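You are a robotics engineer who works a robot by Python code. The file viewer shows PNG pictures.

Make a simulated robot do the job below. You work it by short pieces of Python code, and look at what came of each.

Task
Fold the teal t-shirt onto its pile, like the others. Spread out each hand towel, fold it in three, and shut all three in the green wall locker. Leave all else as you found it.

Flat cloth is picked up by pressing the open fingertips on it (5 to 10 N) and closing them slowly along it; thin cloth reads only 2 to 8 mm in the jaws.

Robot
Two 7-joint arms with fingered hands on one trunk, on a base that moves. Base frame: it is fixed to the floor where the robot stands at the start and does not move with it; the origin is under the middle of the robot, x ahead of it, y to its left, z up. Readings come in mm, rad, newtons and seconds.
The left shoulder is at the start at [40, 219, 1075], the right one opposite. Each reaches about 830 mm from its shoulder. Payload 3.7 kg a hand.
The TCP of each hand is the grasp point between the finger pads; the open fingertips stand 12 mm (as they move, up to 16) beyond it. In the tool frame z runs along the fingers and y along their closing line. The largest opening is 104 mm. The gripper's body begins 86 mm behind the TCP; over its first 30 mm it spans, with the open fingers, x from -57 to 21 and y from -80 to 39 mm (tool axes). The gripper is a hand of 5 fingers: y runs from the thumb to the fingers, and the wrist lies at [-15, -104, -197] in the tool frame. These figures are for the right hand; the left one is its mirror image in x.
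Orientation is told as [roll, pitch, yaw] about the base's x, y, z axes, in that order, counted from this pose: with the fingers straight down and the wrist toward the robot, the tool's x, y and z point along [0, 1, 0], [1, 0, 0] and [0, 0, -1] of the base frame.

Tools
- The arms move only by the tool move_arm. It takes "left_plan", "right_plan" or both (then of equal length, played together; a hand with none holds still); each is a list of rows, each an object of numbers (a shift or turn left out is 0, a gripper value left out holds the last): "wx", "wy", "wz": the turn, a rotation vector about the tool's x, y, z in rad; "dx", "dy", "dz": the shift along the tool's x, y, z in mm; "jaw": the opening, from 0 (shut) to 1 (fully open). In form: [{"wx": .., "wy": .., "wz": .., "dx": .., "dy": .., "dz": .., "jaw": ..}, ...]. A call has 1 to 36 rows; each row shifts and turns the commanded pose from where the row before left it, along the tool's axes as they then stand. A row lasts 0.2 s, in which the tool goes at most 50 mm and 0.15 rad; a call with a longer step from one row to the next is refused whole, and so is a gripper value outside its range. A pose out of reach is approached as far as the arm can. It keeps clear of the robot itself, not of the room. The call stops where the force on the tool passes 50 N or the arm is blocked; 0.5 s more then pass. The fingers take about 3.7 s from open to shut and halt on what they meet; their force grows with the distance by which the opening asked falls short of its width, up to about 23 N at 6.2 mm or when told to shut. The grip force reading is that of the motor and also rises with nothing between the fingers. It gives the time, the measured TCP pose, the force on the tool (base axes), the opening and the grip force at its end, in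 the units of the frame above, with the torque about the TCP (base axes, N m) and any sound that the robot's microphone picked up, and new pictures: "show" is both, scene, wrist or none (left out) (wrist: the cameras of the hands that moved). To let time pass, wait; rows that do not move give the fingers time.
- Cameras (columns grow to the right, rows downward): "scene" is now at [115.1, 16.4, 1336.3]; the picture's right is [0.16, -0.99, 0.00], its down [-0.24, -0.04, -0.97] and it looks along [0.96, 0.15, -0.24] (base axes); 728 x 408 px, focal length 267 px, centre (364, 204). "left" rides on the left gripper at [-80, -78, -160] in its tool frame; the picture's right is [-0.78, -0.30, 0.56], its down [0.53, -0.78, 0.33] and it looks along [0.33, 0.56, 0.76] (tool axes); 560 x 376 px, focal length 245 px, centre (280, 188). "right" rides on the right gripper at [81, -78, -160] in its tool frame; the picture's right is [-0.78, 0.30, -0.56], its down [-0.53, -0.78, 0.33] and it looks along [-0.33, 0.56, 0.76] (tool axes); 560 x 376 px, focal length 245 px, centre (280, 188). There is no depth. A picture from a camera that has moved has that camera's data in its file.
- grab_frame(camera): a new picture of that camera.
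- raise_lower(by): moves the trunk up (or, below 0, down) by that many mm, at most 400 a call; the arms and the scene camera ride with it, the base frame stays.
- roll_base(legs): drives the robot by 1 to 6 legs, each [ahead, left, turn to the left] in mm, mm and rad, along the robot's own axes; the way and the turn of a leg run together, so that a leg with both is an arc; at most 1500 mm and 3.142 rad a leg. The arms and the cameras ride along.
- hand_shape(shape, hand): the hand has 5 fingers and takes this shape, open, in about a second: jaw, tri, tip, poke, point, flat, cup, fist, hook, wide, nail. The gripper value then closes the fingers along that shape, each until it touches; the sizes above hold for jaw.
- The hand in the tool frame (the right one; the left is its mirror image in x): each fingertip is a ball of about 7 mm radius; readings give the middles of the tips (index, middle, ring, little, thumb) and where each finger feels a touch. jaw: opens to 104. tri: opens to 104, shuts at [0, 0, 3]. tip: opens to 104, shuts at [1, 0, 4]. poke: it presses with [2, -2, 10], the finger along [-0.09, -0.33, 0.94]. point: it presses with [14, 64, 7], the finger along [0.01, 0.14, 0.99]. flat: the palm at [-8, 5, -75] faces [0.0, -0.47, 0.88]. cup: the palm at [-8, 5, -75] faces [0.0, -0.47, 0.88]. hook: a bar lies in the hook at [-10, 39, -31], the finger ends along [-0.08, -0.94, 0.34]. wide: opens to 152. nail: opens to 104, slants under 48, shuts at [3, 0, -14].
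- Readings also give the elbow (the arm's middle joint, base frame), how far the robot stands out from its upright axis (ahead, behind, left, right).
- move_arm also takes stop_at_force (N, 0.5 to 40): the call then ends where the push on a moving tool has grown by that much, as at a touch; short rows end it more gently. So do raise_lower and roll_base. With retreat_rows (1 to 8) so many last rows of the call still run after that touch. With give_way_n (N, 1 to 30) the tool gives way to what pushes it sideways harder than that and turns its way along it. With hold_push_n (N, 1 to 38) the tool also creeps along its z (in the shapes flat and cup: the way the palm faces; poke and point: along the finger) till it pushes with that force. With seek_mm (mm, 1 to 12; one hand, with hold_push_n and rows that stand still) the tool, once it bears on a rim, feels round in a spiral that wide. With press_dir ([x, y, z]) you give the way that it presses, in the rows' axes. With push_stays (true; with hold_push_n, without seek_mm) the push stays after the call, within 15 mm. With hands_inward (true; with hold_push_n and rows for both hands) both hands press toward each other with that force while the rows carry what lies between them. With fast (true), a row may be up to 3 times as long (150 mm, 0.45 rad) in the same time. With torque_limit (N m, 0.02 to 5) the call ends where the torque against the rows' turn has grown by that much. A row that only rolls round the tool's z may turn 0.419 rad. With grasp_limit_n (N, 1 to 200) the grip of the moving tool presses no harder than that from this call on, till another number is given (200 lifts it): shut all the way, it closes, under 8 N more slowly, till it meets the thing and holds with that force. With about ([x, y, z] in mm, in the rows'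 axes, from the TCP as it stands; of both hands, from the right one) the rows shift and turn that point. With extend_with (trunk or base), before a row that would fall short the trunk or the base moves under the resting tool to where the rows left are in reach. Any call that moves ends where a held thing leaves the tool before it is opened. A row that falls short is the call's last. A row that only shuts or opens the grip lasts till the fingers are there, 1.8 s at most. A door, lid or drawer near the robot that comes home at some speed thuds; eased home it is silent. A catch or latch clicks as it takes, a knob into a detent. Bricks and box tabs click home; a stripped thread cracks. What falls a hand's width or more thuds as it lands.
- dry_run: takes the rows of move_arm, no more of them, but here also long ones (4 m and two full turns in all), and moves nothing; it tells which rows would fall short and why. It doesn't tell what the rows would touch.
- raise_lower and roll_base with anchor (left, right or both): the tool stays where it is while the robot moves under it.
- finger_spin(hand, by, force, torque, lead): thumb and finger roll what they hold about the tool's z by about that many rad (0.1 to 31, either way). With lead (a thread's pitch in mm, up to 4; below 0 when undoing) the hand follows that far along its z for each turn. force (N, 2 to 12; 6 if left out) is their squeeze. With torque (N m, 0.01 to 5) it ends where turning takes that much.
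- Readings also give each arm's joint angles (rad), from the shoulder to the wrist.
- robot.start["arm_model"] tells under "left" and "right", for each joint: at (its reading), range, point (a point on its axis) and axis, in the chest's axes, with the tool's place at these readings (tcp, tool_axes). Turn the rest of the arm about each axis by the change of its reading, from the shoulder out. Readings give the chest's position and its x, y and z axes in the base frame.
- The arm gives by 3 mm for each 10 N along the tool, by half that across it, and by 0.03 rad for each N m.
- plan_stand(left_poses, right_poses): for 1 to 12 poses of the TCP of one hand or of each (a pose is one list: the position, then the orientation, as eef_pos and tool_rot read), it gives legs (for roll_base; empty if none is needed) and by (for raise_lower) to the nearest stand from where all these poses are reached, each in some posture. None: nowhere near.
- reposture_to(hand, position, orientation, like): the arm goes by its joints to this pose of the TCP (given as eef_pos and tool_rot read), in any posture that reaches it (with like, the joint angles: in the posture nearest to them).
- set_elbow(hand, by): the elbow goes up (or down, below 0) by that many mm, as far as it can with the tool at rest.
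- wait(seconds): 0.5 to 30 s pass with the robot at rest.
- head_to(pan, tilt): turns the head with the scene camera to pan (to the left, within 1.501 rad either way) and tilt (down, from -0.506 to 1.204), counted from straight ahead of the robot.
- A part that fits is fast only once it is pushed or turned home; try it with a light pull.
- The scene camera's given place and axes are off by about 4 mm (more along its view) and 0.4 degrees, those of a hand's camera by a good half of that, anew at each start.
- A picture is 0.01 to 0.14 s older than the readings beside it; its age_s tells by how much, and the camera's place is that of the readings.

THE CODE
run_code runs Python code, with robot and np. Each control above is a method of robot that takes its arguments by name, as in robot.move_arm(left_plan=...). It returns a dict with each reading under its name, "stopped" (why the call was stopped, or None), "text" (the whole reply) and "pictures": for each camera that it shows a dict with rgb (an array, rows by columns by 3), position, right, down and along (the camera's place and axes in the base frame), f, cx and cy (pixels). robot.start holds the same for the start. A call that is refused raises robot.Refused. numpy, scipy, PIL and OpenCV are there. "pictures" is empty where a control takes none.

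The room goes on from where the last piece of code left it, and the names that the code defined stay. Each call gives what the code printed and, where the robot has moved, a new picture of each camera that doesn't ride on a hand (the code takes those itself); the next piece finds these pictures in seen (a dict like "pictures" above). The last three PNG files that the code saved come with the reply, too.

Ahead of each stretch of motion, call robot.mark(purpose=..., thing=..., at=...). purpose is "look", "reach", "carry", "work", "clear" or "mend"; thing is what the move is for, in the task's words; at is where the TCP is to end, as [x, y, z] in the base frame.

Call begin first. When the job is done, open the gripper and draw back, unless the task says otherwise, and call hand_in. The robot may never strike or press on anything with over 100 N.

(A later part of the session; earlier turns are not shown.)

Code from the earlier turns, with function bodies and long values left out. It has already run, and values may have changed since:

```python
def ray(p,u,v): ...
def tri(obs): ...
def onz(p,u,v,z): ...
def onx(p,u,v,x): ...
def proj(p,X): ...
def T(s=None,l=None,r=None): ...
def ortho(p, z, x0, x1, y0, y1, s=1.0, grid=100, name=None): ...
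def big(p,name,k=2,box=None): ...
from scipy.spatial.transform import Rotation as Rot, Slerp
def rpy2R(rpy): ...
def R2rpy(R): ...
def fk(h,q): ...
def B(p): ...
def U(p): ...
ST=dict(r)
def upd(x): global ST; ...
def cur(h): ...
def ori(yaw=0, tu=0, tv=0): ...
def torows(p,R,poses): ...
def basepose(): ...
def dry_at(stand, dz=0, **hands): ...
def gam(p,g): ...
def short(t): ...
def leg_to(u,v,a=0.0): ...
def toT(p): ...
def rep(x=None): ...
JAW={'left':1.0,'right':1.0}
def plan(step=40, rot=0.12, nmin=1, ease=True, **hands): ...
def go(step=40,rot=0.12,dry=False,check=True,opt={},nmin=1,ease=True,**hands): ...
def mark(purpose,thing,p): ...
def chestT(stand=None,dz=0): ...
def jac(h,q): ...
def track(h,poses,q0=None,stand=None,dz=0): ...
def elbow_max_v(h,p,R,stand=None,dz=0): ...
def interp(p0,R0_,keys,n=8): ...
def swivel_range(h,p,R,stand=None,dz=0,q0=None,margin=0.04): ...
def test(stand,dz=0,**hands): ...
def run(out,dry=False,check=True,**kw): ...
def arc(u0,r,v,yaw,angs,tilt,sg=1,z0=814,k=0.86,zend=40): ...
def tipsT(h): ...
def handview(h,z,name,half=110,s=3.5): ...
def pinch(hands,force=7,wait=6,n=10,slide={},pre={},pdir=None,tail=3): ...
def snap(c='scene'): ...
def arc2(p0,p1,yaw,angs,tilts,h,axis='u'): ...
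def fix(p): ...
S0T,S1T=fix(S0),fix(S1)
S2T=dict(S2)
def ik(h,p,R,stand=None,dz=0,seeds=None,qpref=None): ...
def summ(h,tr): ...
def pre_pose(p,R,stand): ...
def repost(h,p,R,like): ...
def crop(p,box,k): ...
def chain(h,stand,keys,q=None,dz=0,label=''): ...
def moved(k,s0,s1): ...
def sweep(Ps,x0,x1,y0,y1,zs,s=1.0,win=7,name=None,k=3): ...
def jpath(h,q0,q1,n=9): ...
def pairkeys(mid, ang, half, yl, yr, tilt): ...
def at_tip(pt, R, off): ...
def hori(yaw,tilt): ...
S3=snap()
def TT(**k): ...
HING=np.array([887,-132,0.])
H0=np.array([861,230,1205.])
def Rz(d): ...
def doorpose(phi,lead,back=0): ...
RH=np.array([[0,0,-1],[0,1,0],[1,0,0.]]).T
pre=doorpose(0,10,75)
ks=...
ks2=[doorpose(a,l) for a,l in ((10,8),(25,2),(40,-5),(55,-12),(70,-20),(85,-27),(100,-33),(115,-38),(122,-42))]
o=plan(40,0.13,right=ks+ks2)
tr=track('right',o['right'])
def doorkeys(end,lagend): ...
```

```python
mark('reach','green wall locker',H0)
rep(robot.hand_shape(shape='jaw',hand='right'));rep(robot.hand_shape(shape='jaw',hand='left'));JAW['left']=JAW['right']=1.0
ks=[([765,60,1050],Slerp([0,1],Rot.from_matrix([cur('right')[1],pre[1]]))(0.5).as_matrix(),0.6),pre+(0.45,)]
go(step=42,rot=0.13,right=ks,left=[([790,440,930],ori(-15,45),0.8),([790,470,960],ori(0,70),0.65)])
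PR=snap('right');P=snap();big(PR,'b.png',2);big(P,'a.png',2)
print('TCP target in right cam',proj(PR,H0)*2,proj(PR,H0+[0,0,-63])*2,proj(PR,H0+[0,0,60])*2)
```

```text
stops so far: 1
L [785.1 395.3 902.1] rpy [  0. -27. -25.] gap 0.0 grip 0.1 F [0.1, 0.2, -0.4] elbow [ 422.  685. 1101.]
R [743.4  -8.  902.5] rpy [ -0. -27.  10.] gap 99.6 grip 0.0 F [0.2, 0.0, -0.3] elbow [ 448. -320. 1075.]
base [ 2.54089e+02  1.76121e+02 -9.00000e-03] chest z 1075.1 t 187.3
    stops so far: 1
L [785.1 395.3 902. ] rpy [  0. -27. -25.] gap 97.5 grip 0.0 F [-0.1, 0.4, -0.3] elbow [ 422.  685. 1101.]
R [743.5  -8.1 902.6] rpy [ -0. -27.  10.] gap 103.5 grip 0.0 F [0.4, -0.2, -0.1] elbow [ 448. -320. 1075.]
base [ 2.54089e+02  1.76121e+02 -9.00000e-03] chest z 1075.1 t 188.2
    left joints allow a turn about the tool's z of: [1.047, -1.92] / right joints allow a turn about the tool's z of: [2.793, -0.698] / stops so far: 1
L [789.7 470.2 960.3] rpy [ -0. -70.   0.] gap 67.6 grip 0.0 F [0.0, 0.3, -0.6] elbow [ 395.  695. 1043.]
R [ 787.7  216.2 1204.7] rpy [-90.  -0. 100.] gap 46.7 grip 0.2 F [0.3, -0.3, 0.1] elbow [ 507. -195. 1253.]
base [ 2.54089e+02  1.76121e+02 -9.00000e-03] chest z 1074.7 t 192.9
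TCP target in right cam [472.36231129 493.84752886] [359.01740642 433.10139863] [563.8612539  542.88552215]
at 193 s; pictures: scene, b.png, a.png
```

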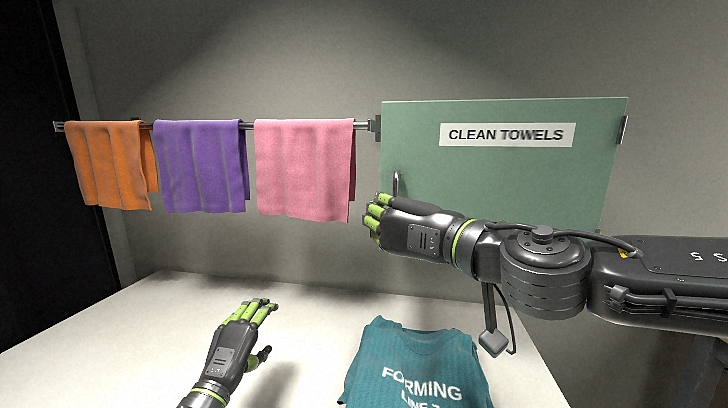

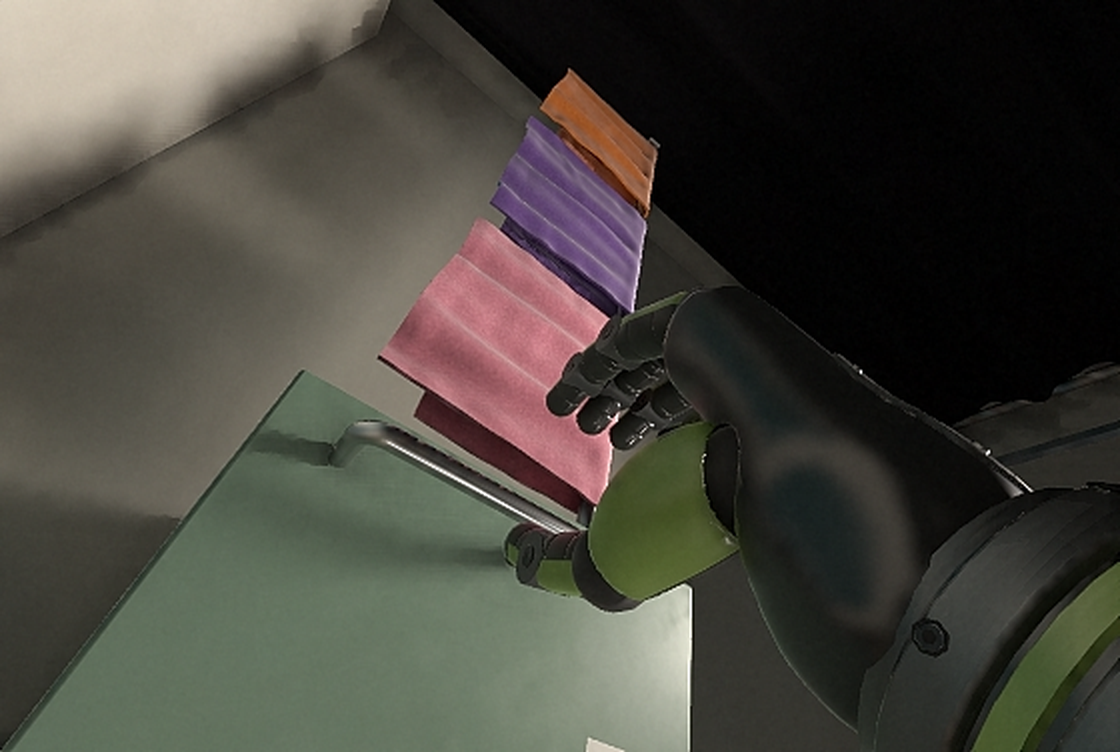

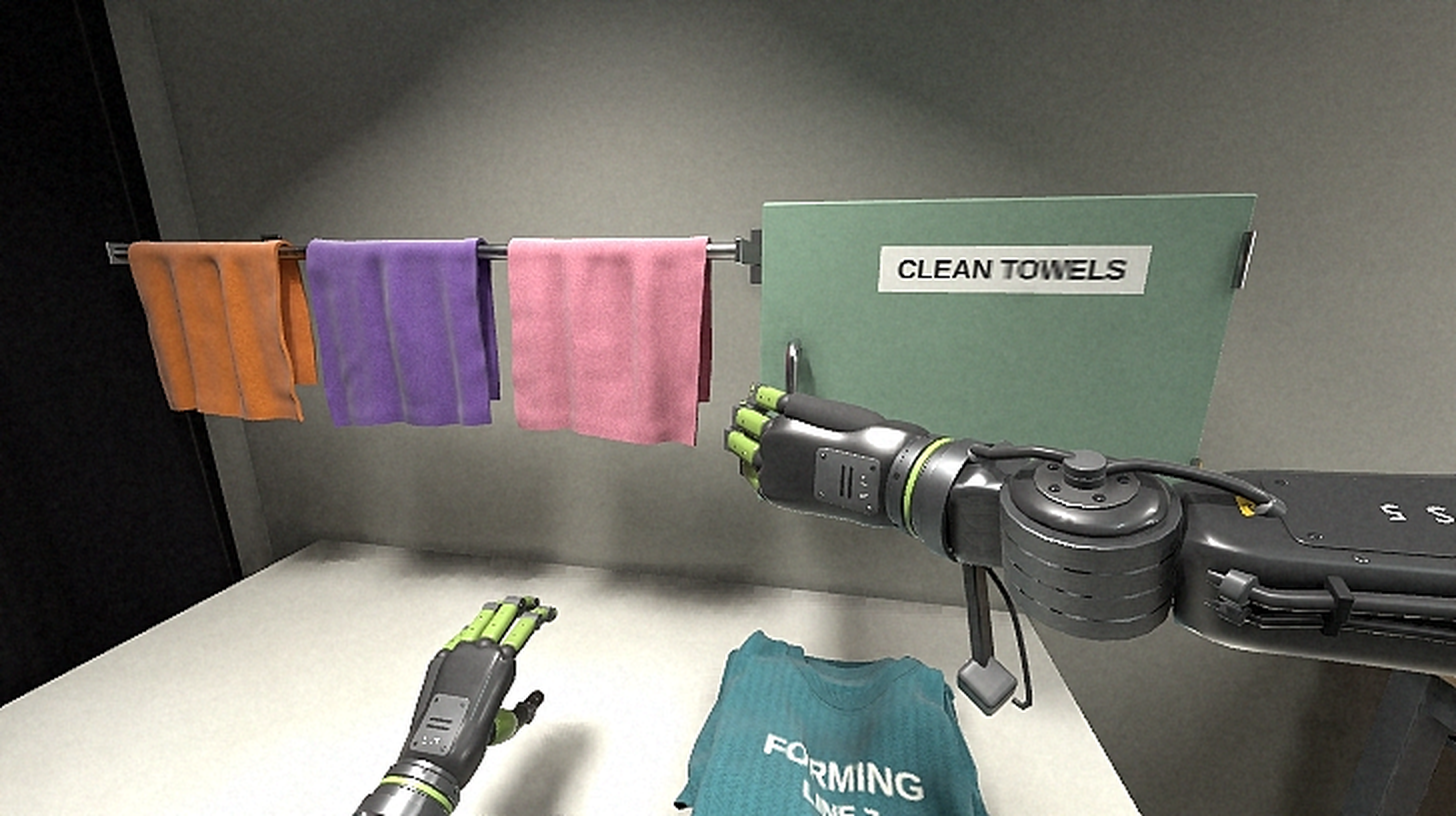

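```python
o1,d1=ray(S3,394.5,205);o2,d2=ray(PR,470/2,481/2)
t=np.linalg.solve(np.c_[d1[:2],-d2[:2]],(o2-o1)[:2]);bar=o2+d2*t[1];print(bar.round(1))
print('foot',tri([(PR,335/2,455/2),(S2T,1172/2,121/2),(S1T,963/2,186/2)]),'door BL',tri([(PR,303/2,371/2),(S3,378,249.5),(S2T,561,76.5)]))
H0=np.array([bar[0]+3,bar[1],1200.])
go(step=18,right=[doorpose(0,10)+(0.42,)],opt=dict(stop_at_force=8))
rep(robot.move_arm(right_plan=[dict(jaw=0.0)],grasp_limit_n=15));JAW['right']=0
print(ST['right_fingertips']);big(snap('right'),'b.png',2)
```

```text
[ 845.2  226.8 1195.9]
foot (array([ 885.8,  227.8, 1137.3]), [2.4, 1.1, 3.2]) door BL (array([ 893.4,  263.4, 1102.9]), [1.0, 1.1, 1.6])
    right joints allow a turn about the tool's z of: [2.443, -0.698] / stops so far: 1
L [789.2 470.4 959.6] rpy [ -0. -70.   0.] gap 67.6 grip 0.0 F [0.3, 0.3, -0.8] elbow [ 396.  694. 1047.]
R [ 847.9  226.7 1200.3] rpy [-90.  -0. 100.] gap 44.3 grip 0.0 F [-0.2, -0.1, -0.3] elbow [ 534. -171. 1235.]
base [ 2.54089e+02  1.76121e+02 -9.00000e-03] chest z 1074.8 t 195.8
    left_mean force: [0.18, 0.36, -0.67] / right_mean force: [-0.93, 0.92, -0.15] / right_touch: [[5.9, 4.8, 3.3], [-12.2, 4.7, 3.9], [-26.7, 5.7, 1.9], -, [-0.4, -5.9, 2.5]] / right joints allow a turn about the tool's z of: [2.443, -0.698] / stops so far: 1
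L [789.1 470.7 959.7] rpy [ -0. -70.   0.] gap 67.6 grip 0.1 F [0.2, 0.4, -0.6] elbow [ 397.  694. 1047.]
R [ 847.   228.4 1200. ] rpy [-90.   0. 100.] gap 7.4 grip 15.5 F [-1.8, 2.5, 0.2] elbow [ 534. -171. 1236.]
base [ 2.54093e+02  1.76221e+02 -9.00000e-03] chest z 1075.0 t 197.9
[[5.7, 10.3, 3.9], [-12.0, 10.3, 3.9], [-27.0, 10.0, 0.6], [-43.1, 5.8, -12.0], [0.0, -11.6, 2.6]]
at 198 s; pictures: scene, b.png
```

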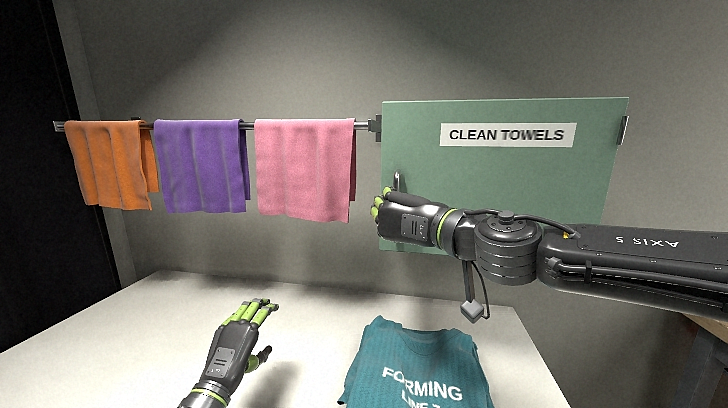

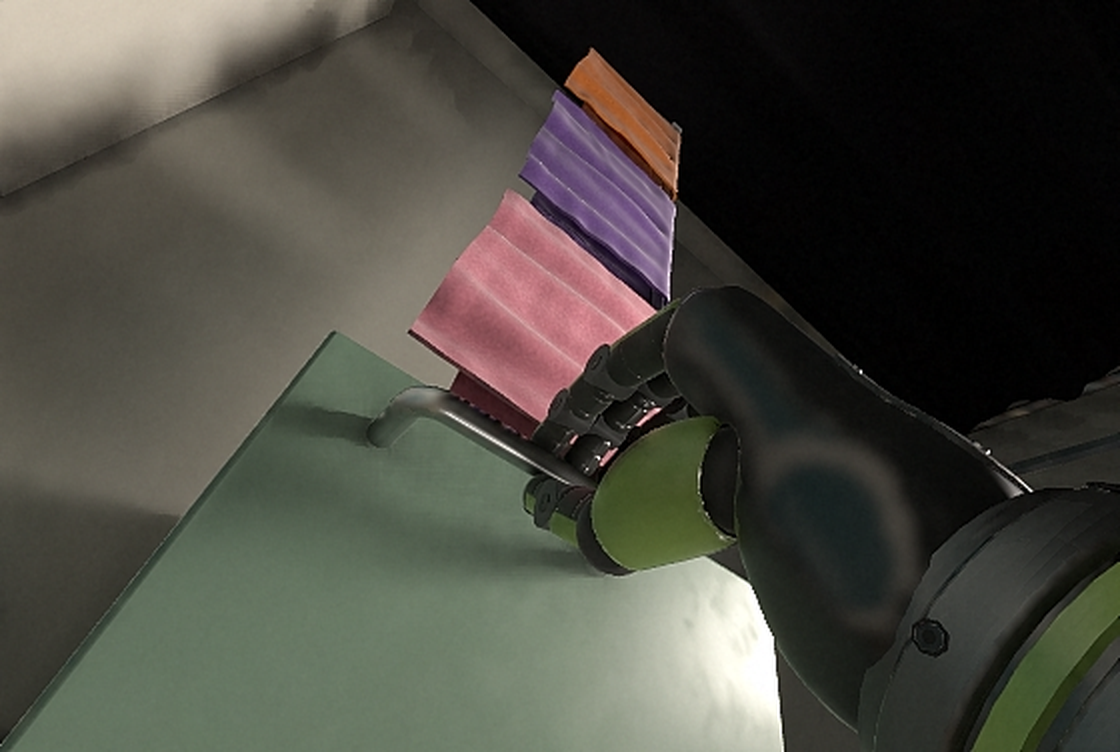

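```python
H0=cur('right')[0].copy();HING=np.array([884,-133,0.])
lagf=lambda a:10-48*a/95
mark('work','green wall locker',doorpose(92,0)[0])
go(step=14,rot=0.1,right=[doorpose(a,lagf(a)) for a in (5,12,20,30,40)],opt=dict(give_way_n=6))
def doorangle():
    p=cur('right')[0]-HING;h=H0-HING
    return np.degrees(np.arctan2(p[1],p[0])-np.arctan2(h[1],h[0]))%360,np.hypot(*p[:2]),np.hypot(*h[:2])
print(doorangle(),ST['right_joint angles']);big(snap('right'),'b.png',2)
```

```text
STOPPED: stopped in row 21 (right hand): the held thing left the tool; the commanded pose is now the measured one
    right joints allow a turn about the tool's z of: [0.524, -0.349] / stops so far: 1 / stopped in row 21 (right hand): the held thing left the tool; the commanded pose is now the measured one
L [789.  470.2 959.8] rpy [ -0. -70.  -0.] gap 67.6 grip 0.1 F [0.2, 0.5, -0.3] elbow [ 397.  694. 1047.]
R [ 634.5  129.3 1200.1] rpy [-90.  -0. 119.] gap 0.0 grip 10.5 F [-0.2, 0.1, -0.4] elbow [ 381. -321. 1204.]
base [ 2.54089e+02  1.76121e+02 -9.00000e-03] chest z 1074.8 t 202.4
(np.float64(37.72291335678963), np.float64(362.01017631163745), np.float64(363.30936310066795)) [2.571, 1.105, -2.059, 2.396, 0.379, -0.026, 0.211]
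at 202 s; pictures: scene, b.png
```

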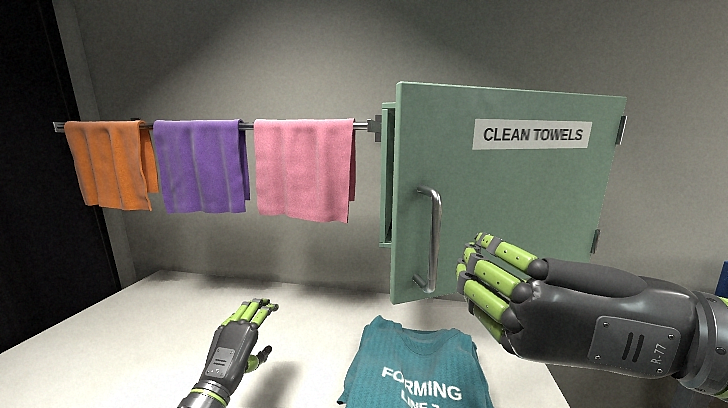

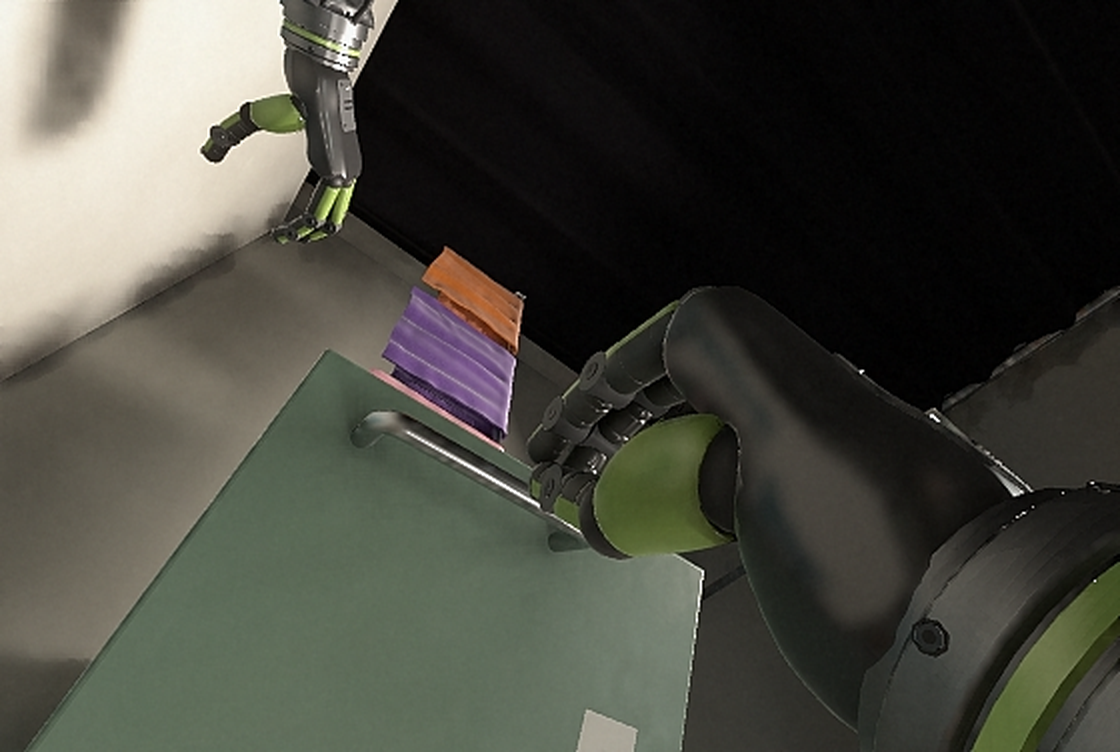

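```python
P=snap();PR=snap('right');PL=snap('left')
c=tri([(PR,329/2,350/2),(P,392,304)]);print(c);ph=np.degrees(np.arctan2(c[0][1]-HING[1],c[0][0]-HING[0]))-90;print('door angle',ph)
print('inner top',onx(P,396,84,c[0][0]+18).round())
def pushpose(phi,yaw,tilt=75,r=355,off=26,z=1175): return (HING+Rz(phi)@np.array([off,r,0])+[0,0,z],hori(yaw,tilt))
Lk=[([790,380,1100],hori(-45,75),0.3),pushpose(22,-72,r=420,off=40)+(0.05,),pushpose(22,-75,off=40)]+[pushpose(a,y) for a,y in ((30,-75),(45,-78),(60,-80),(75,-82),(90,-80),(105,-76),(120,-70),(130,-66))]
o=plan(35,0.13,left=Lk);tr=track('left',o['left']);summ('left',tr)
for t in tr[::3]: print(t[0].round(2),t[1][3].round(),t[1][5].round(),round(t[2],3))
Rk=[([640,60,1090],Slerp([0,1],Rot.from_matrix([cur('right')[1],hori(5,60)]))(0.45).as_matrix(),0.3),([735,-90,930],hori(5,60),0.65)]
o2=plan(42,0.13,right=Rk);tr=track('right',o2['right']);summ('right',tr);run(o2,dry=True);run(o,dry=True)
big(PL,'a.png',2)
```

```text
(array([ 705.5,  217.1, 1104.5]), [0.4, 0.4])
door angle 27.014957576437453
inner top [ 724.  222. 1400.]
   left err 0.835 margins [1.03 0.07 0.71 0.25 1.25 0.94 0.  ] q_end [ 1.68 -0.33 -1.42  1.18 -0.63 -0.76  1.99] elbow end [ 571.  271. 1175.] max v 705.0 min z 875.0
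[ 1.36  1.33 -1.85  2.17 -0.94 -1.07  2.22] [ 389.  698. 1051.] [570. 496. 940.] 0.0
[ 1.48  1.42 -1.76  2.1  -1.24 -0.65  2.65] [ 367.  705. 1066.] [595. 534. 996.] 0.0
[ 0.44  0.76 -0.03  1.94 -1.2   0.45  2.34] [414. 612. 875.] [ 643.  545. 1047.] 0.0
[ 0.76  0.67 -0.18  1.81 -1.06  0.68  2.4 ] [486. 587. 908.] [ 685.  513. 1111.] 0.0
[ 0.96  0.45 -0.34  1.63 -1.05  0.77  2.34] [544. 525. 925.] [ 739.  437. 1125.] 0.0
[ 0.91  0.52 -0.45  1.92 -1.18  0.56  2.55] [530. 543. 918.] [ 677.  395. 1125.] 0.0
[ 1.01  0.6  -0.71  2.16 -1.55  0.28  3.  ] [534. 562. 947.] [ 611.  342. 1125.] 0.001
[ 1.76  0.63 -1.57  2.27 -0.86 -0.46  2.57] [ 561.  563. 1125.] [ 559.  270. 1125.] 0.0
[ 1.87  0.3  -1.65  2.19 -0.65 -0.69  2.41] [ 592.  466. 1166.] [ 526.  183. 1125.] 0.0
[ 1.92 -0.03 -1.66  1.96 -0.52 -0.82  2.33] [ 593.  362. 1183.] [ 503.   89. 1125.] 0.0
[ 1.94 -0.33 -1.65  1.61 -0.44 -0.83  2.31] [ 569.  271. 1179.] [ 495.   -8. 1125.] 0.0
[ 1.63 -0.33 -1.41  1.29 -0.67 -0.67  2.01] [ 575.  271. 1161.] [ 585.  -22. 1138.] 0.546
   right err 0.171 margins [0.49 0.81 0.58 0.   2.49 1.51 2.44] q_end [-0.15  0.41  0.14  2.35  0.24 -0.5   0.23] elbow end [ 268. -170.  785.] max v -170.0 min z 785.0
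16 rows; DRY: right hand would fall short: row 3, 4, 5, 6, 7, 8 (row 3: joint 4 at its end (1 is at the shoulder); short by 16.0 mm and 0.105 rad; another posture of the arm reaches the last pose; with extend_with the robot looks for a place fr
36 rows; DRY: left hand would fall short: row 24, 25, 26, 27, 28, 29, 30, 31, 32, 33, 34, 35, 36 (row 24: the arm would meet the other arm; short by 25.0 mm and 0.017 rad; no clear posture reaches the last pose from here; it does with the base
at 202 s; pictures: scene, a.png
```

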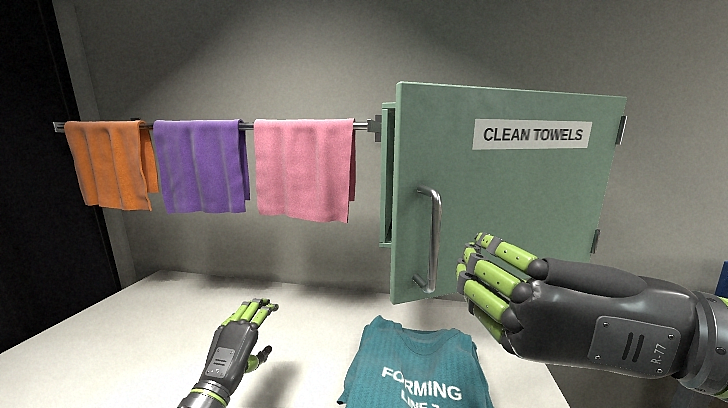

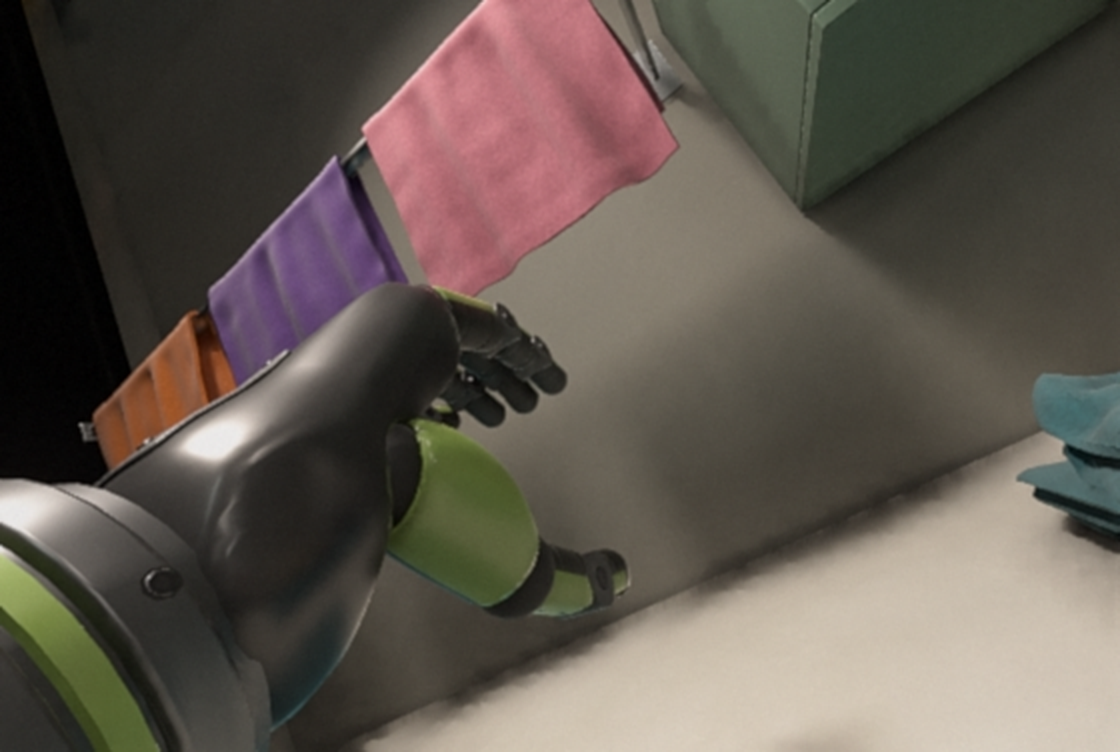

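```python
Rc=cur('right')[1];sl=Slerp([0,1],Rot.from_matrix([Rc,hori(5,50)]))
Rk=[([650,115,1020],sl(0.1).as_matrix(),0.2),([735,30,975],sl(0.55).as_matrix(),0.4),([800,-80,935],hori(5,50),0.65)]
Lk=[([810,440,1060],hori(-25,55),0.4),pushpose(22,-68,50,r=440,off=45)+(0.05,),pushpose(22,-75,50,off=42)+(0.0,)]
o2=plan(42,0.13,right=Rk,left=Lk)
for h in o2: summ(h,track(h,o2[h]))
run(o2,dry=True)
Lk2=[pushpose(a,y,50,r=r) for a,y,r in ((30,-75,355),(45,-76,350),(60,-78,340),(75,-80,320),(90,-80,290),(105,-80,250),(118,-80,215),(128,-80,195))]
o=plan(35,0.13,left=Lk+Lk2);tr=track('left',o['left']);summ('left',tr)
for t in tr[::3]+tr[-1:]: print(t[0].round(2),t[1][3].round(),t[1][5].round(),round(t[2],3))
```

```text
right err 0.077 margins [0.55 1.02 0.59 0.01 2.53 1.23 2.48] q_end [ 0.2   0.62 -0.12  2.19  0.16 -0.78  0.52] elbow end [ 362. -226.  825.] max v -226.0 min z 825.0
   left err 0.002 margins [0.57 1.14 0.34 0.34 1.99 0.96 0.83] q_end [ 2.15  0.74 -1.98  1.49  0.28  0.64  1.7 ] elbow end [ 508.  595. 1203.] max v 706.0 min z 1053.0
21 rows; DRY: right hand would fall short: row 3, 4, 6 (row 3: joint 4 at its end (1 is at the shoulder); short by 43.0 mm and 0.035 rad; another posture of the arm reaches the last pose; with extend_with the robot looks for a place from which 
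   left err 0.022 margins [0.56 0.   0.31 0.34 1.99 0.98 0.69] q_end [ 1.92 -0.4  -1.57  0.76 -0.41  0.27  2.31] elbow end [ 562.  252. 1173.] max v 706.0 min z 1054.0
[ 1.39  1.34 -1.84  2.17 -0.87 -1.02  2.17] [ 387.  699. 1054.] [573. 497. 950.] 0.0
[ 1.69  1.42 -1.75  2.08 -0.44 -0.33  1.99] [ 365.  706. 1081.] [ 607.  541. 1063.] 0.001
[ 2.33  1.3  -2.22  1.92  0.07  0.14  1.7 ] [ 380.  696. 1137.] [ 637.  555. 1148.] 0.001
[ 2.38  1.08 -2.17  1.77  0.16  0.48  1.79] [ 419.  667. 1187.] [ 671.  519. 1214.] 0.0
[ 2.18  0.79 -2.02  1.54  0.28  0.62  1.7 ] [ 495.  607. 1204.] [ 736.  441. 1222.] 0.0
[ 2.24  0.83 -1.98  1.8   0.31  0.42  1.7 ] [ 482.  615. 1212.] [ 680.  398. 1222.] 0.0
[ 2.26  0.79 -1.87  2.06  0.37  0.14  1.7 ] [ 485.  605. 1222.] [ 609.  339. 1222.] 0.0
[ 2.18  0.57 -1.7   2.11  0.41 -0.12  1.72] [ 526.  549. 1232.] [ 567.  259. 1222.] 0.0
[ 2.12  0.27 -1.62  1.93  0.39 -0.24  1.73] [ 562.  457. 1238.] [ 560.  164. 1222.] 0.0
[ 2.1  -0.02 -1.64  1.57  0.39 -0.17  1.72] [ 570.  366. 1234.] [ 590.   73. 1222.] 0.0
[ 2.09 -0.3  -1.78  1.02  0.43  0.13  1.74] [ 555.  281. 1219.] [ 659.    6. 1222.] 0.0
[ 1.92 -0.4  -1.57  0.76 -0.41  0.27  2.31] [ 562.  252. 1173.] [ 687.   -9. 1220.] 0.022
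at 202 s; pictures: scene
```

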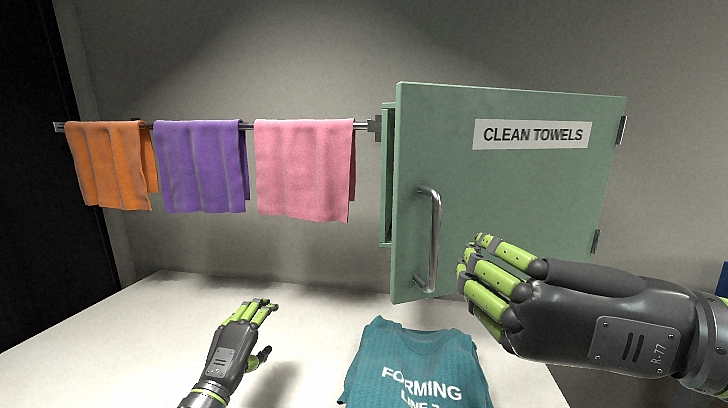

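```python
Rk=[([722,10,1160],sl(0.1).as_matrix(),0.2),([745,-20,1010],sl(0.55).as_matrix(),0.4),([820,-70,935],hori(5,45),0.65)]
o2=plan(42,0.13,right=Rk,left=Lk);tr=track('right',o2['right']);summ('right',tr)
for t,k in list(zip(tr,o2['right']))[::2]: print(k[0].round(),t[1][3].round(),t[1][5].round(),round(t[2],3))
run(o2,dry=True)
```

```text
right err 0.01 margins [0.35 1.13 0.   0.15 0.   1.06 1.45] q_end [ 2.13  0.96 -2.57  2.13  2.86  0.95 -0.92] elbow end [ 460. -298. 1162.] max v -298.0 min z 1054.0
[ 648.  111. 1197.] [ 373. -326. 1194.] [ 523.  -74. 1210.] 0.0
[ 698.   43. 1180.] [ 357. -342. 1161.] [ 566. -138. 1188.] 0.0
[ 723.    8. 1156.] [ 354. -348. 1137.] [ 583. -166. 1158.] 0.0
[ 731.   -3. 1117.] [ 353. -354. 1095.] [ 572. -160. 1110.] 0.0
[ 736.  -10. 1067.] [ 353. -355. 1072.] [ 560. -147. 1057.] 0.0
[ 742.  -16. 1023.] [ 363. -352. 1064.] [ 550. -131. 1014.] 0.0
[752. -27. 994.] [ 377. -349. 1059.] [ 549. -119.  995.] 0.0
[769. -39. 969.] [ 394. -343. 1055.] [ 558. -110.  988.] 0.0
[792. -53. 949.] [ 411. -337. 1054.] [ 577. -104.  989.] 0.0
[815. -67. 937.] [ 449. -313. 1134.] [ 602. -103.  998.] 0.0
20 rows; DRY: every row is in reach
at 202 s; pictures: scene
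```

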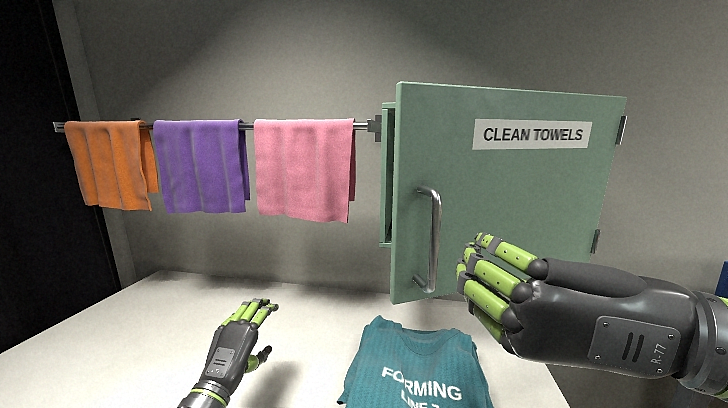

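```python
mark('mend','green wall locker',Lk[-1][0])
run(o2,grasp_limit_n=200)
print(ST['left_joint angles'],ST['right_joint angles']);big(snap('left'),'b.png',2)
```

```text
left joints allow a turn about the tool's z of: [1.571, -1.047] / right joints allow a turn about the tool's z of: [0.0, -4.887] / stops so far: 1
L [ 790.5  212.4 1174.4] rpy [ -0. -50. -75.] gap 0.0 grip 23.3 F [0.0, 0.1, 0.1] elbow [ 504.  594. 1210.]
R [816.2 -69.5 934.7] rpy [ -1. -45.   6.] gap 65.0 grip 0.0 F [0.1, 0.3, -0.4] elbow [ 457. -300. 1163.]
base [ 2.54089e+02  1.76121e+02 -9.00000e-03] chest z 1075.8 t 208.1
[2.185, 0.747, -2.035, 1.501, 0.33, 0.644, 1.663] [2.128, 0.962, -2.555, 2.145, 2.861, 0.962, -0.942]
at 208 s; pictures: scene, b.png
```

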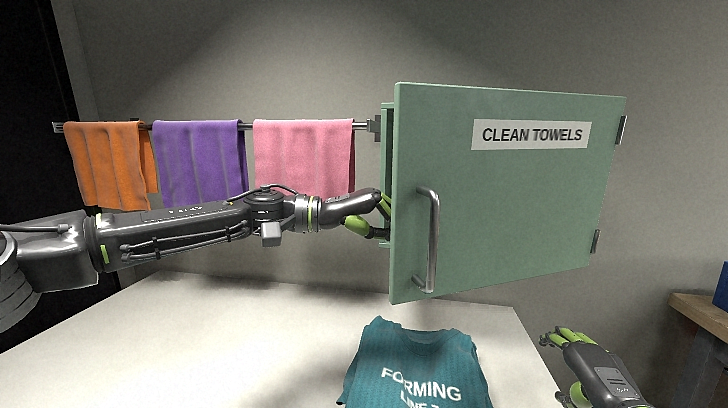

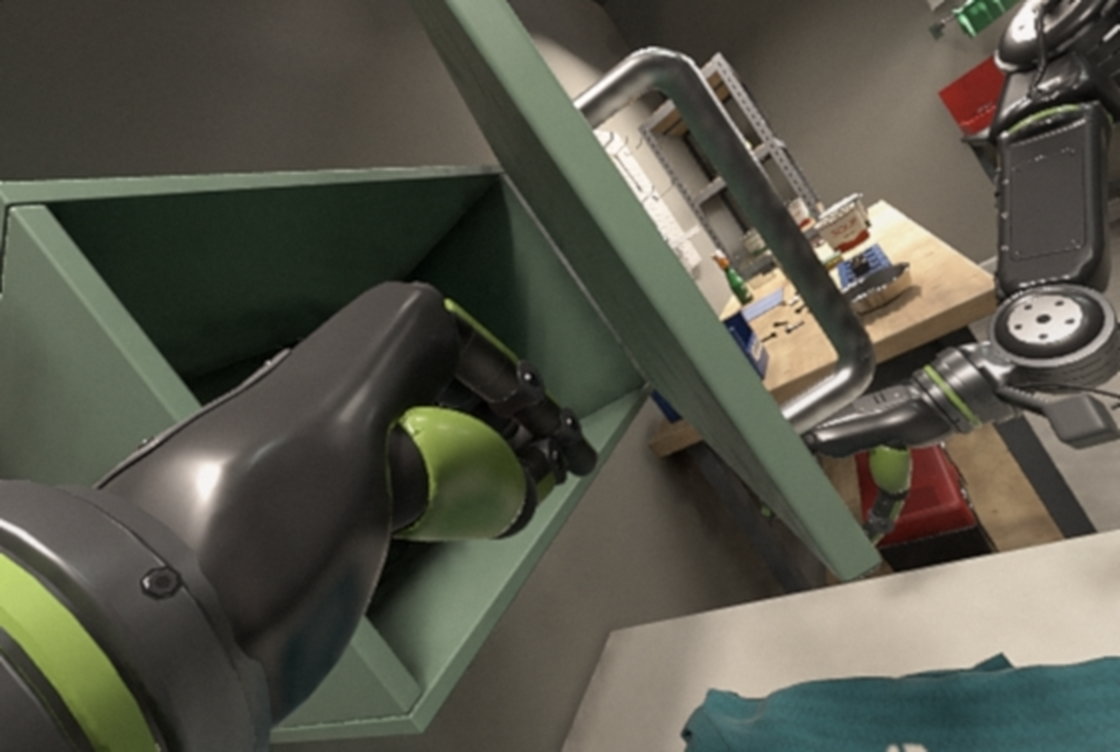

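```python
rep(robot.set_elbow(hand='right',by=-200));print(ST['right_joint angles'])
assert ST['right_elbow'][2]<1000
mark('work','green wall locker',Lk2[-2][0])
go(step=22,rot=0.1,left=Lk2[:4])
big(snap(),'a.png',2)
```

```text
right hand out of reach, approached as far as the arm can: row 1 / stops so far: 1
L [ 790.5  212.6 1174.6] rpy [ -0. -50. -75.] gap 0.0 grip 23.1 F [0.0, -0.2, -0.2] elbow [ 504.  594. 1210.]
R [816.2 -69.6 934.7] rpy [ -0. -45.   6.] gap 65.0 grip 0.1 F [0.0, 0.2, -0.4] elbow [ 457. -300. 1163.]
base [ 2.54089e+02  1.76121e+02 -9.00000e-03] chest z 1075.8 t 208.5
[2.128, 0.962, -2.555, 2.145, 2.861, 0.962, -0.942]
Traceback (most recent call last):
  File "code86", line 3, in <module>
    assert ST['right_elbow'][2]<1000
           ^^^^^^^^^^^^^^^^^^^^^^^^^
AssertionError
at 209 s; pictures: scene
```

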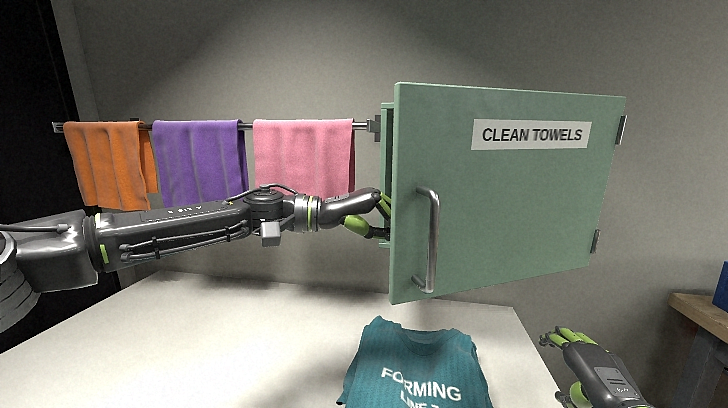

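```python
for p2,R2 in (([800,-80,950],hori(5,40)),([780,-130,950],hori(0,40)),([790,-90,960],hori(0,60))):
    qr,e,err=ik('right',p2,R2,qpref=[0.6,0.55,-0.5,2.0,0.2,-0.6,0.6]);J=jpath('right',ST['right_joint angles'],qr)
    print(qr.round(2),e.round(),round(err,3));print(J[:,0].round().tolist());print(J[:,2].round().tolist())
```

```text
[ 0.44  0.85 -0.31  2.2   0.32 -1.01  0.69] [ 399. -277.  890.] 0.0
[[816.0, -65.0, 937.0], [786.0, 66.0, 962.0], [730.0, 152.0, 984.0], [680.0, 195.0, 995.0], [660.0, 204.0, 991.0], [677.0, 187.0, 980.0], [722.0, 139.0, 968.0], [773.0, 51.0, 958.0], [800.0, -80.0, 950.0]]
[[605.0, -101.0, 1000.0], [608.0, -63.0, 1001.0], [608.0, -34.0, 1006.0], [607.0, -16.0, 1014.0], [607.0, -11.0, 1024.0], [607.0, -19.0, 1032.0], [607.0, -40.0, 1038.0], [604.0, -72.0, 1038.0], [595.0, -113.0, 1034.0]]
[ 0.28  0.93 -0.13  2.24  0.33 -1.    0.72] [ 362. -295.  896.] 0.0
[[816.0, -65.0, 937.0], [785.0, 67.0, 962.0], [728.0, 150.0, 988.0], [680.0, 187.0, 1002.0], [661.0, 191.0, 1000.0], [678.0, 167.0, 987.0], [721.0, 109.0, 970.0], [766.0, 9.0, 956.0], [780.0, -130.0, 950.0]]
[[605.0, -101.0, 1000.0], [607.0, -63.0, 1000.0], [605.0, -36.0, 1005.0], [603.0, -22.0, 1013.0], [602.0, -23.0, 1023.0], [600.0, -38.0, 1030.0], [597.0, -65.0, 1034.0], [589.0, -102.0, 1035.0], [573.0, -145.0, 1034.0]]
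[ 0.18  0.81 -0.28  2.24 -0.34 -0.74  1.08] [ 349. -269.  860.] 0.0
[[816.0, -65.0, 937.0], [781.0, 73.0, 961.0], [716.0, 162.0, 982.0], [660.0, 205.0, 990.0], [640.0, 216.0, 984.0], [662.0, 201.0, 971.0], [715.0, 150.0, 960.0], [771.0, 52.0, 955.0], [790.0, -90.0, 960.0]]
[[605.0, -101.0, 1000.0], [605.0, -61.0, 992.0], [600.0, -29.0, 988.0], [596.0, -9.0, 988.0], [592.0, -3.0, 990.0], [590.0, -10.0, 990.0], [587.0, -31.0, 987.0], [581.0, -64.0, 979.0], [567.0, -105.0, 968.0]]
at 209 s; pictures: none, as the robot has not moved
```

```python
import inspect
print(cur('left'),cur('right'))
print(ST.keys())
print(Lk2)
```

```text
(array([ 790.50557329,  212.60347739, 1174.6       ]), array([[ 9.64821667e-01,  1.69802067e-01,  2.00714748e-01],
       [ 2.62904425e-01, -6.21275288e-01, -7.38172256e-01],
       [-6.44061789e-04,  7.64973381e-01, -6.44061574e-01]])) (array([816.18253859, -69.63952687, 934.7       ]), array([[-0.09514898,  0.69742588,  0.71031248],
       [ 0.99544725,  0.07068051,  0.06394561],
       [-0.00560793,  0.71316296, -0.70097585]]))
dict_keys(['stopped', 'text', 'time_s', 'left_eef_pos', 'left_tool_rot', 'left_ft_force', 'left_wrist_torque', 'left_finger_gap', 'left_grip_force', 'left_shape', 'left_fingertips', 'left_joint angles', 'left_elbow', 'right_eef_pos', 'right_tool_rot', 'right_ft_force', 'right_wrist_torque', 'right_finger_gap', 'right_grip_force', 'right_shape', 'right_fingertips', 'right_joint angles', 'right_elbow', 'trunk travel left (down, up)', 'robot x, y, heading', 'stands out', 'chest position', 'chest axes', 'head pan, tilt', 'pictures', "left joints allow a turn about the tool's z of", "right joints allow a turn about the tool's z of", 'the left forearm leant on something, up to 23 N', 'stops so far', 'stopped in row 7 (left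 hand)', 'left_mean force', 'right_mean force', 'cut short', 'stopped in row 11 (left hand)', 'right_touch', 'stopped in row 21 (right hand)', 'right hand out of reach, approached as far as the arm can'])
[(array([ 729.0166605 ,  187.43901834, 1175.        ]), array([[ 0.96592583,  0.16636568,  0.19826689],
       [ 0.25881905, -0.62088515, -0.73994211],
       [ 0.        ,  0.76604444, -0.64278761]])), (array([ 654.8974029 ,  132.87214973, 1175.        ]), array([[ 0.97029573,  0.1555044 ,  0.18532292],
       [ 0.2419219 , -0.62369407, -0.74328965],
       [ 0.        ,  0.76604444, -0.64278761]])), (array([ 602.55136271,   59.5166605 , 1175.        ]), array([[ 0.9781476 ,  0.13364306,  0.1592696 ],
       [ 0.20791169, -0.62874116, -0.74930453],
       [ 0.        ,  0.76604444, -0.64278761]])), (array([ 581.63303076,  -25.06383408, 1175.        ]), array([[ 0.98480775,  0.1116189 ,  0.13302222],
       [ 0.17364818, -0.63302222, -0.75440651],
       [ 0.        ,  0.76604444, -0.64278761]])), (array([ 594., -107., 1175.]), array([[ 0.98480775,  0.1116189 ,  0.13302222],
       [ 0.17364818, -0.63302222, -0.75440651],
       [ 0.        ,  0.76604444, -0.64278761]])), (array([ 635.78924826, -172.59068979, 1175.        ]), array([[ 0.98480775,  0.1116189 ,  0.13302222],
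       [ 0.17364818, -0.63302222, -0.75440651],
       [ 0.        ,  0.76604444, -0.64278761]])), (array([ 681.9600069 , -210.97974858, 1175.        ]), array([[ 0.98480775,  0.1116189 ,  0.13302222],
       [ 0.17364818, -0.63302222, -0.75440651],
       [ 0.        ,  0.76604444, -0.64278761]])), (array([ 714.33070469, -232.56570809, 1175.        ]), array([[ 0.98480775,  0.1116189 ,  0.13302222],
       [ 0.17364818, -0.63302222, -0.75440651],
       [ 0.        ,  0.76604444, -0.64278761]]))]
at 209 s; pictures: none, as the robot has not moved
```

```python
import dis
S=snap('scene'); big(S,'s.png',2)
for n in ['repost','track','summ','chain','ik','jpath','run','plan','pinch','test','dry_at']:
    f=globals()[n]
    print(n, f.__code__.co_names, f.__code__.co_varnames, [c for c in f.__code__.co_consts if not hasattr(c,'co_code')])
print(ST['text'])
```

```text
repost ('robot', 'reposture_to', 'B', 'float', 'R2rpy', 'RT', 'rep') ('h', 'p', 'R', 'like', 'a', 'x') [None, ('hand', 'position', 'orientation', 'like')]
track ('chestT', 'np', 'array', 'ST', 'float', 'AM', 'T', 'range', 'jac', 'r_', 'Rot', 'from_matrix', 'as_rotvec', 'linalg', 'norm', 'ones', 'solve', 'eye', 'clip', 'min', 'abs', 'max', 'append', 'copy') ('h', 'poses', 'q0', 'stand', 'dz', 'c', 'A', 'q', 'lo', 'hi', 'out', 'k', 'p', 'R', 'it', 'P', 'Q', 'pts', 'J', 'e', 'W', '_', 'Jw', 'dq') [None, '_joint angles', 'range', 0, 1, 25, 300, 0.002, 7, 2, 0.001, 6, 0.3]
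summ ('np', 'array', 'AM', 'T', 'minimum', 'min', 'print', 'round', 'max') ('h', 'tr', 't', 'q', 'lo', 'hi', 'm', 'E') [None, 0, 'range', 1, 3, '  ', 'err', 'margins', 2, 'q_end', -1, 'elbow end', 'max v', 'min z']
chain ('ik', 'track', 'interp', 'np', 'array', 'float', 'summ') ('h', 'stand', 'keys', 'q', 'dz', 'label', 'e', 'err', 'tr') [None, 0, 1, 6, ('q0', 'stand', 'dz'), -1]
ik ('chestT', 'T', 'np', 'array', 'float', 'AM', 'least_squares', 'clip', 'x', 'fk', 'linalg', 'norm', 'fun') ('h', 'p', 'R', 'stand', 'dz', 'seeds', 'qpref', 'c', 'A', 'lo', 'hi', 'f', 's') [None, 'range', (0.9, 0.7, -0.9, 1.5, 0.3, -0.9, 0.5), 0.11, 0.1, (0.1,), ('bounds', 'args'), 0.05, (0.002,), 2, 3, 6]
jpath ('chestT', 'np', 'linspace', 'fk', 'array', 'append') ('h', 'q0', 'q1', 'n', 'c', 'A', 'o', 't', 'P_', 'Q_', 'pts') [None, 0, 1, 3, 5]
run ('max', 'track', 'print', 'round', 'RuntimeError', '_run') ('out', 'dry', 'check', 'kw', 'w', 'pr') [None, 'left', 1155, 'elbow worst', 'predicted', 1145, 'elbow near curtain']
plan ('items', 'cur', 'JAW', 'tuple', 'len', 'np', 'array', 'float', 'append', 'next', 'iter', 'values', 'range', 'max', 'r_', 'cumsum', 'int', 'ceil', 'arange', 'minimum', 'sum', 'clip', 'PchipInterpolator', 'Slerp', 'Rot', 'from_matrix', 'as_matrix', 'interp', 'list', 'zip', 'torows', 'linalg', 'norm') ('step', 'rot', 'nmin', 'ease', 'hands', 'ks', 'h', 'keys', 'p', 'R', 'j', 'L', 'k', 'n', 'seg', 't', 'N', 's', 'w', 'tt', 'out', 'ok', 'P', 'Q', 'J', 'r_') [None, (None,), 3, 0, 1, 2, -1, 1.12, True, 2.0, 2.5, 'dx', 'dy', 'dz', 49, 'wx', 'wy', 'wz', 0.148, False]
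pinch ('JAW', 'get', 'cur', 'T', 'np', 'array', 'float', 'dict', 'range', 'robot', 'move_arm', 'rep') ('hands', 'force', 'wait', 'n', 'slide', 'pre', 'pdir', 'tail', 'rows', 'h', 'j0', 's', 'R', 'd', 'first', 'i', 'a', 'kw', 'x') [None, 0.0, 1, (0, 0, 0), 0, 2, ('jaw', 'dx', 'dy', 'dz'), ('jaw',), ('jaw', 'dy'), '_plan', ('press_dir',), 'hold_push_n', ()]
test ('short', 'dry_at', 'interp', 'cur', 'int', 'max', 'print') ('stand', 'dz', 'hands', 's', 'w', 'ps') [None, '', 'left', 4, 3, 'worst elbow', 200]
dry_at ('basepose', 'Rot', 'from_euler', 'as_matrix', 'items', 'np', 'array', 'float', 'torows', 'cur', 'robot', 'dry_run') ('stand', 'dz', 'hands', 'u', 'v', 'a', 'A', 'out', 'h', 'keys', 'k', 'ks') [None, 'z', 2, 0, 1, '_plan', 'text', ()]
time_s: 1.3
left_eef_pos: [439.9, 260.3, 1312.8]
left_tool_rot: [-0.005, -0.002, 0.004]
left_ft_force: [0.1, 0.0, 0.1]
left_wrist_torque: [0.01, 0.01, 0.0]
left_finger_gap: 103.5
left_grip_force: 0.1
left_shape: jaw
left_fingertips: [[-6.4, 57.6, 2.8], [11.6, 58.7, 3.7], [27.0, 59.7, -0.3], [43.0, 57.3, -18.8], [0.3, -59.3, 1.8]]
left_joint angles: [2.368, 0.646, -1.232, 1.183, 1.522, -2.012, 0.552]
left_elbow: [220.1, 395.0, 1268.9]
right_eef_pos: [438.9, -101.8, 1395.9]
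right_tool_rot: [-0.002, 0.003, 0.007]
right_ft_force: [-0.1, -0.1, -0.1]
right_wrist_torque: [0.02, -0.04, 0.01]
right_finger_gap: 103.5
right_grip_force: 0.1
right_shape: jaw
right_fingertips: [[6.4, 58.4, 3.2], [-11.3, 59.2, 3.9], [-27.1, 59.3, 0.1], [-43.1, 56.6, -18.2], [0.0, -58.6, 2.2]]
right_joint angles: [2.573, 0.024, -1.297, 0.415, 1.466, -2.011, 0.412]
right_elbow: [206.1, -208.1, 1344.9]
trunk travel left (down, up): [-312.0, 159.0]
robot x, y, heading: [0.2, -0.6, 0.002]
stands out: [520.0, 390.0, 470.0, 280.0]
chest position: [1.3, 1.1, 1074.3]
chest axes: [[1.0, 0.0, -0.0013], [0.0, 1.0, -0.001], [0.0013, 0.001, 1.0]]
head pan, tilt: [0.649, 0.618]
at 209 s; pictures: s.png
```

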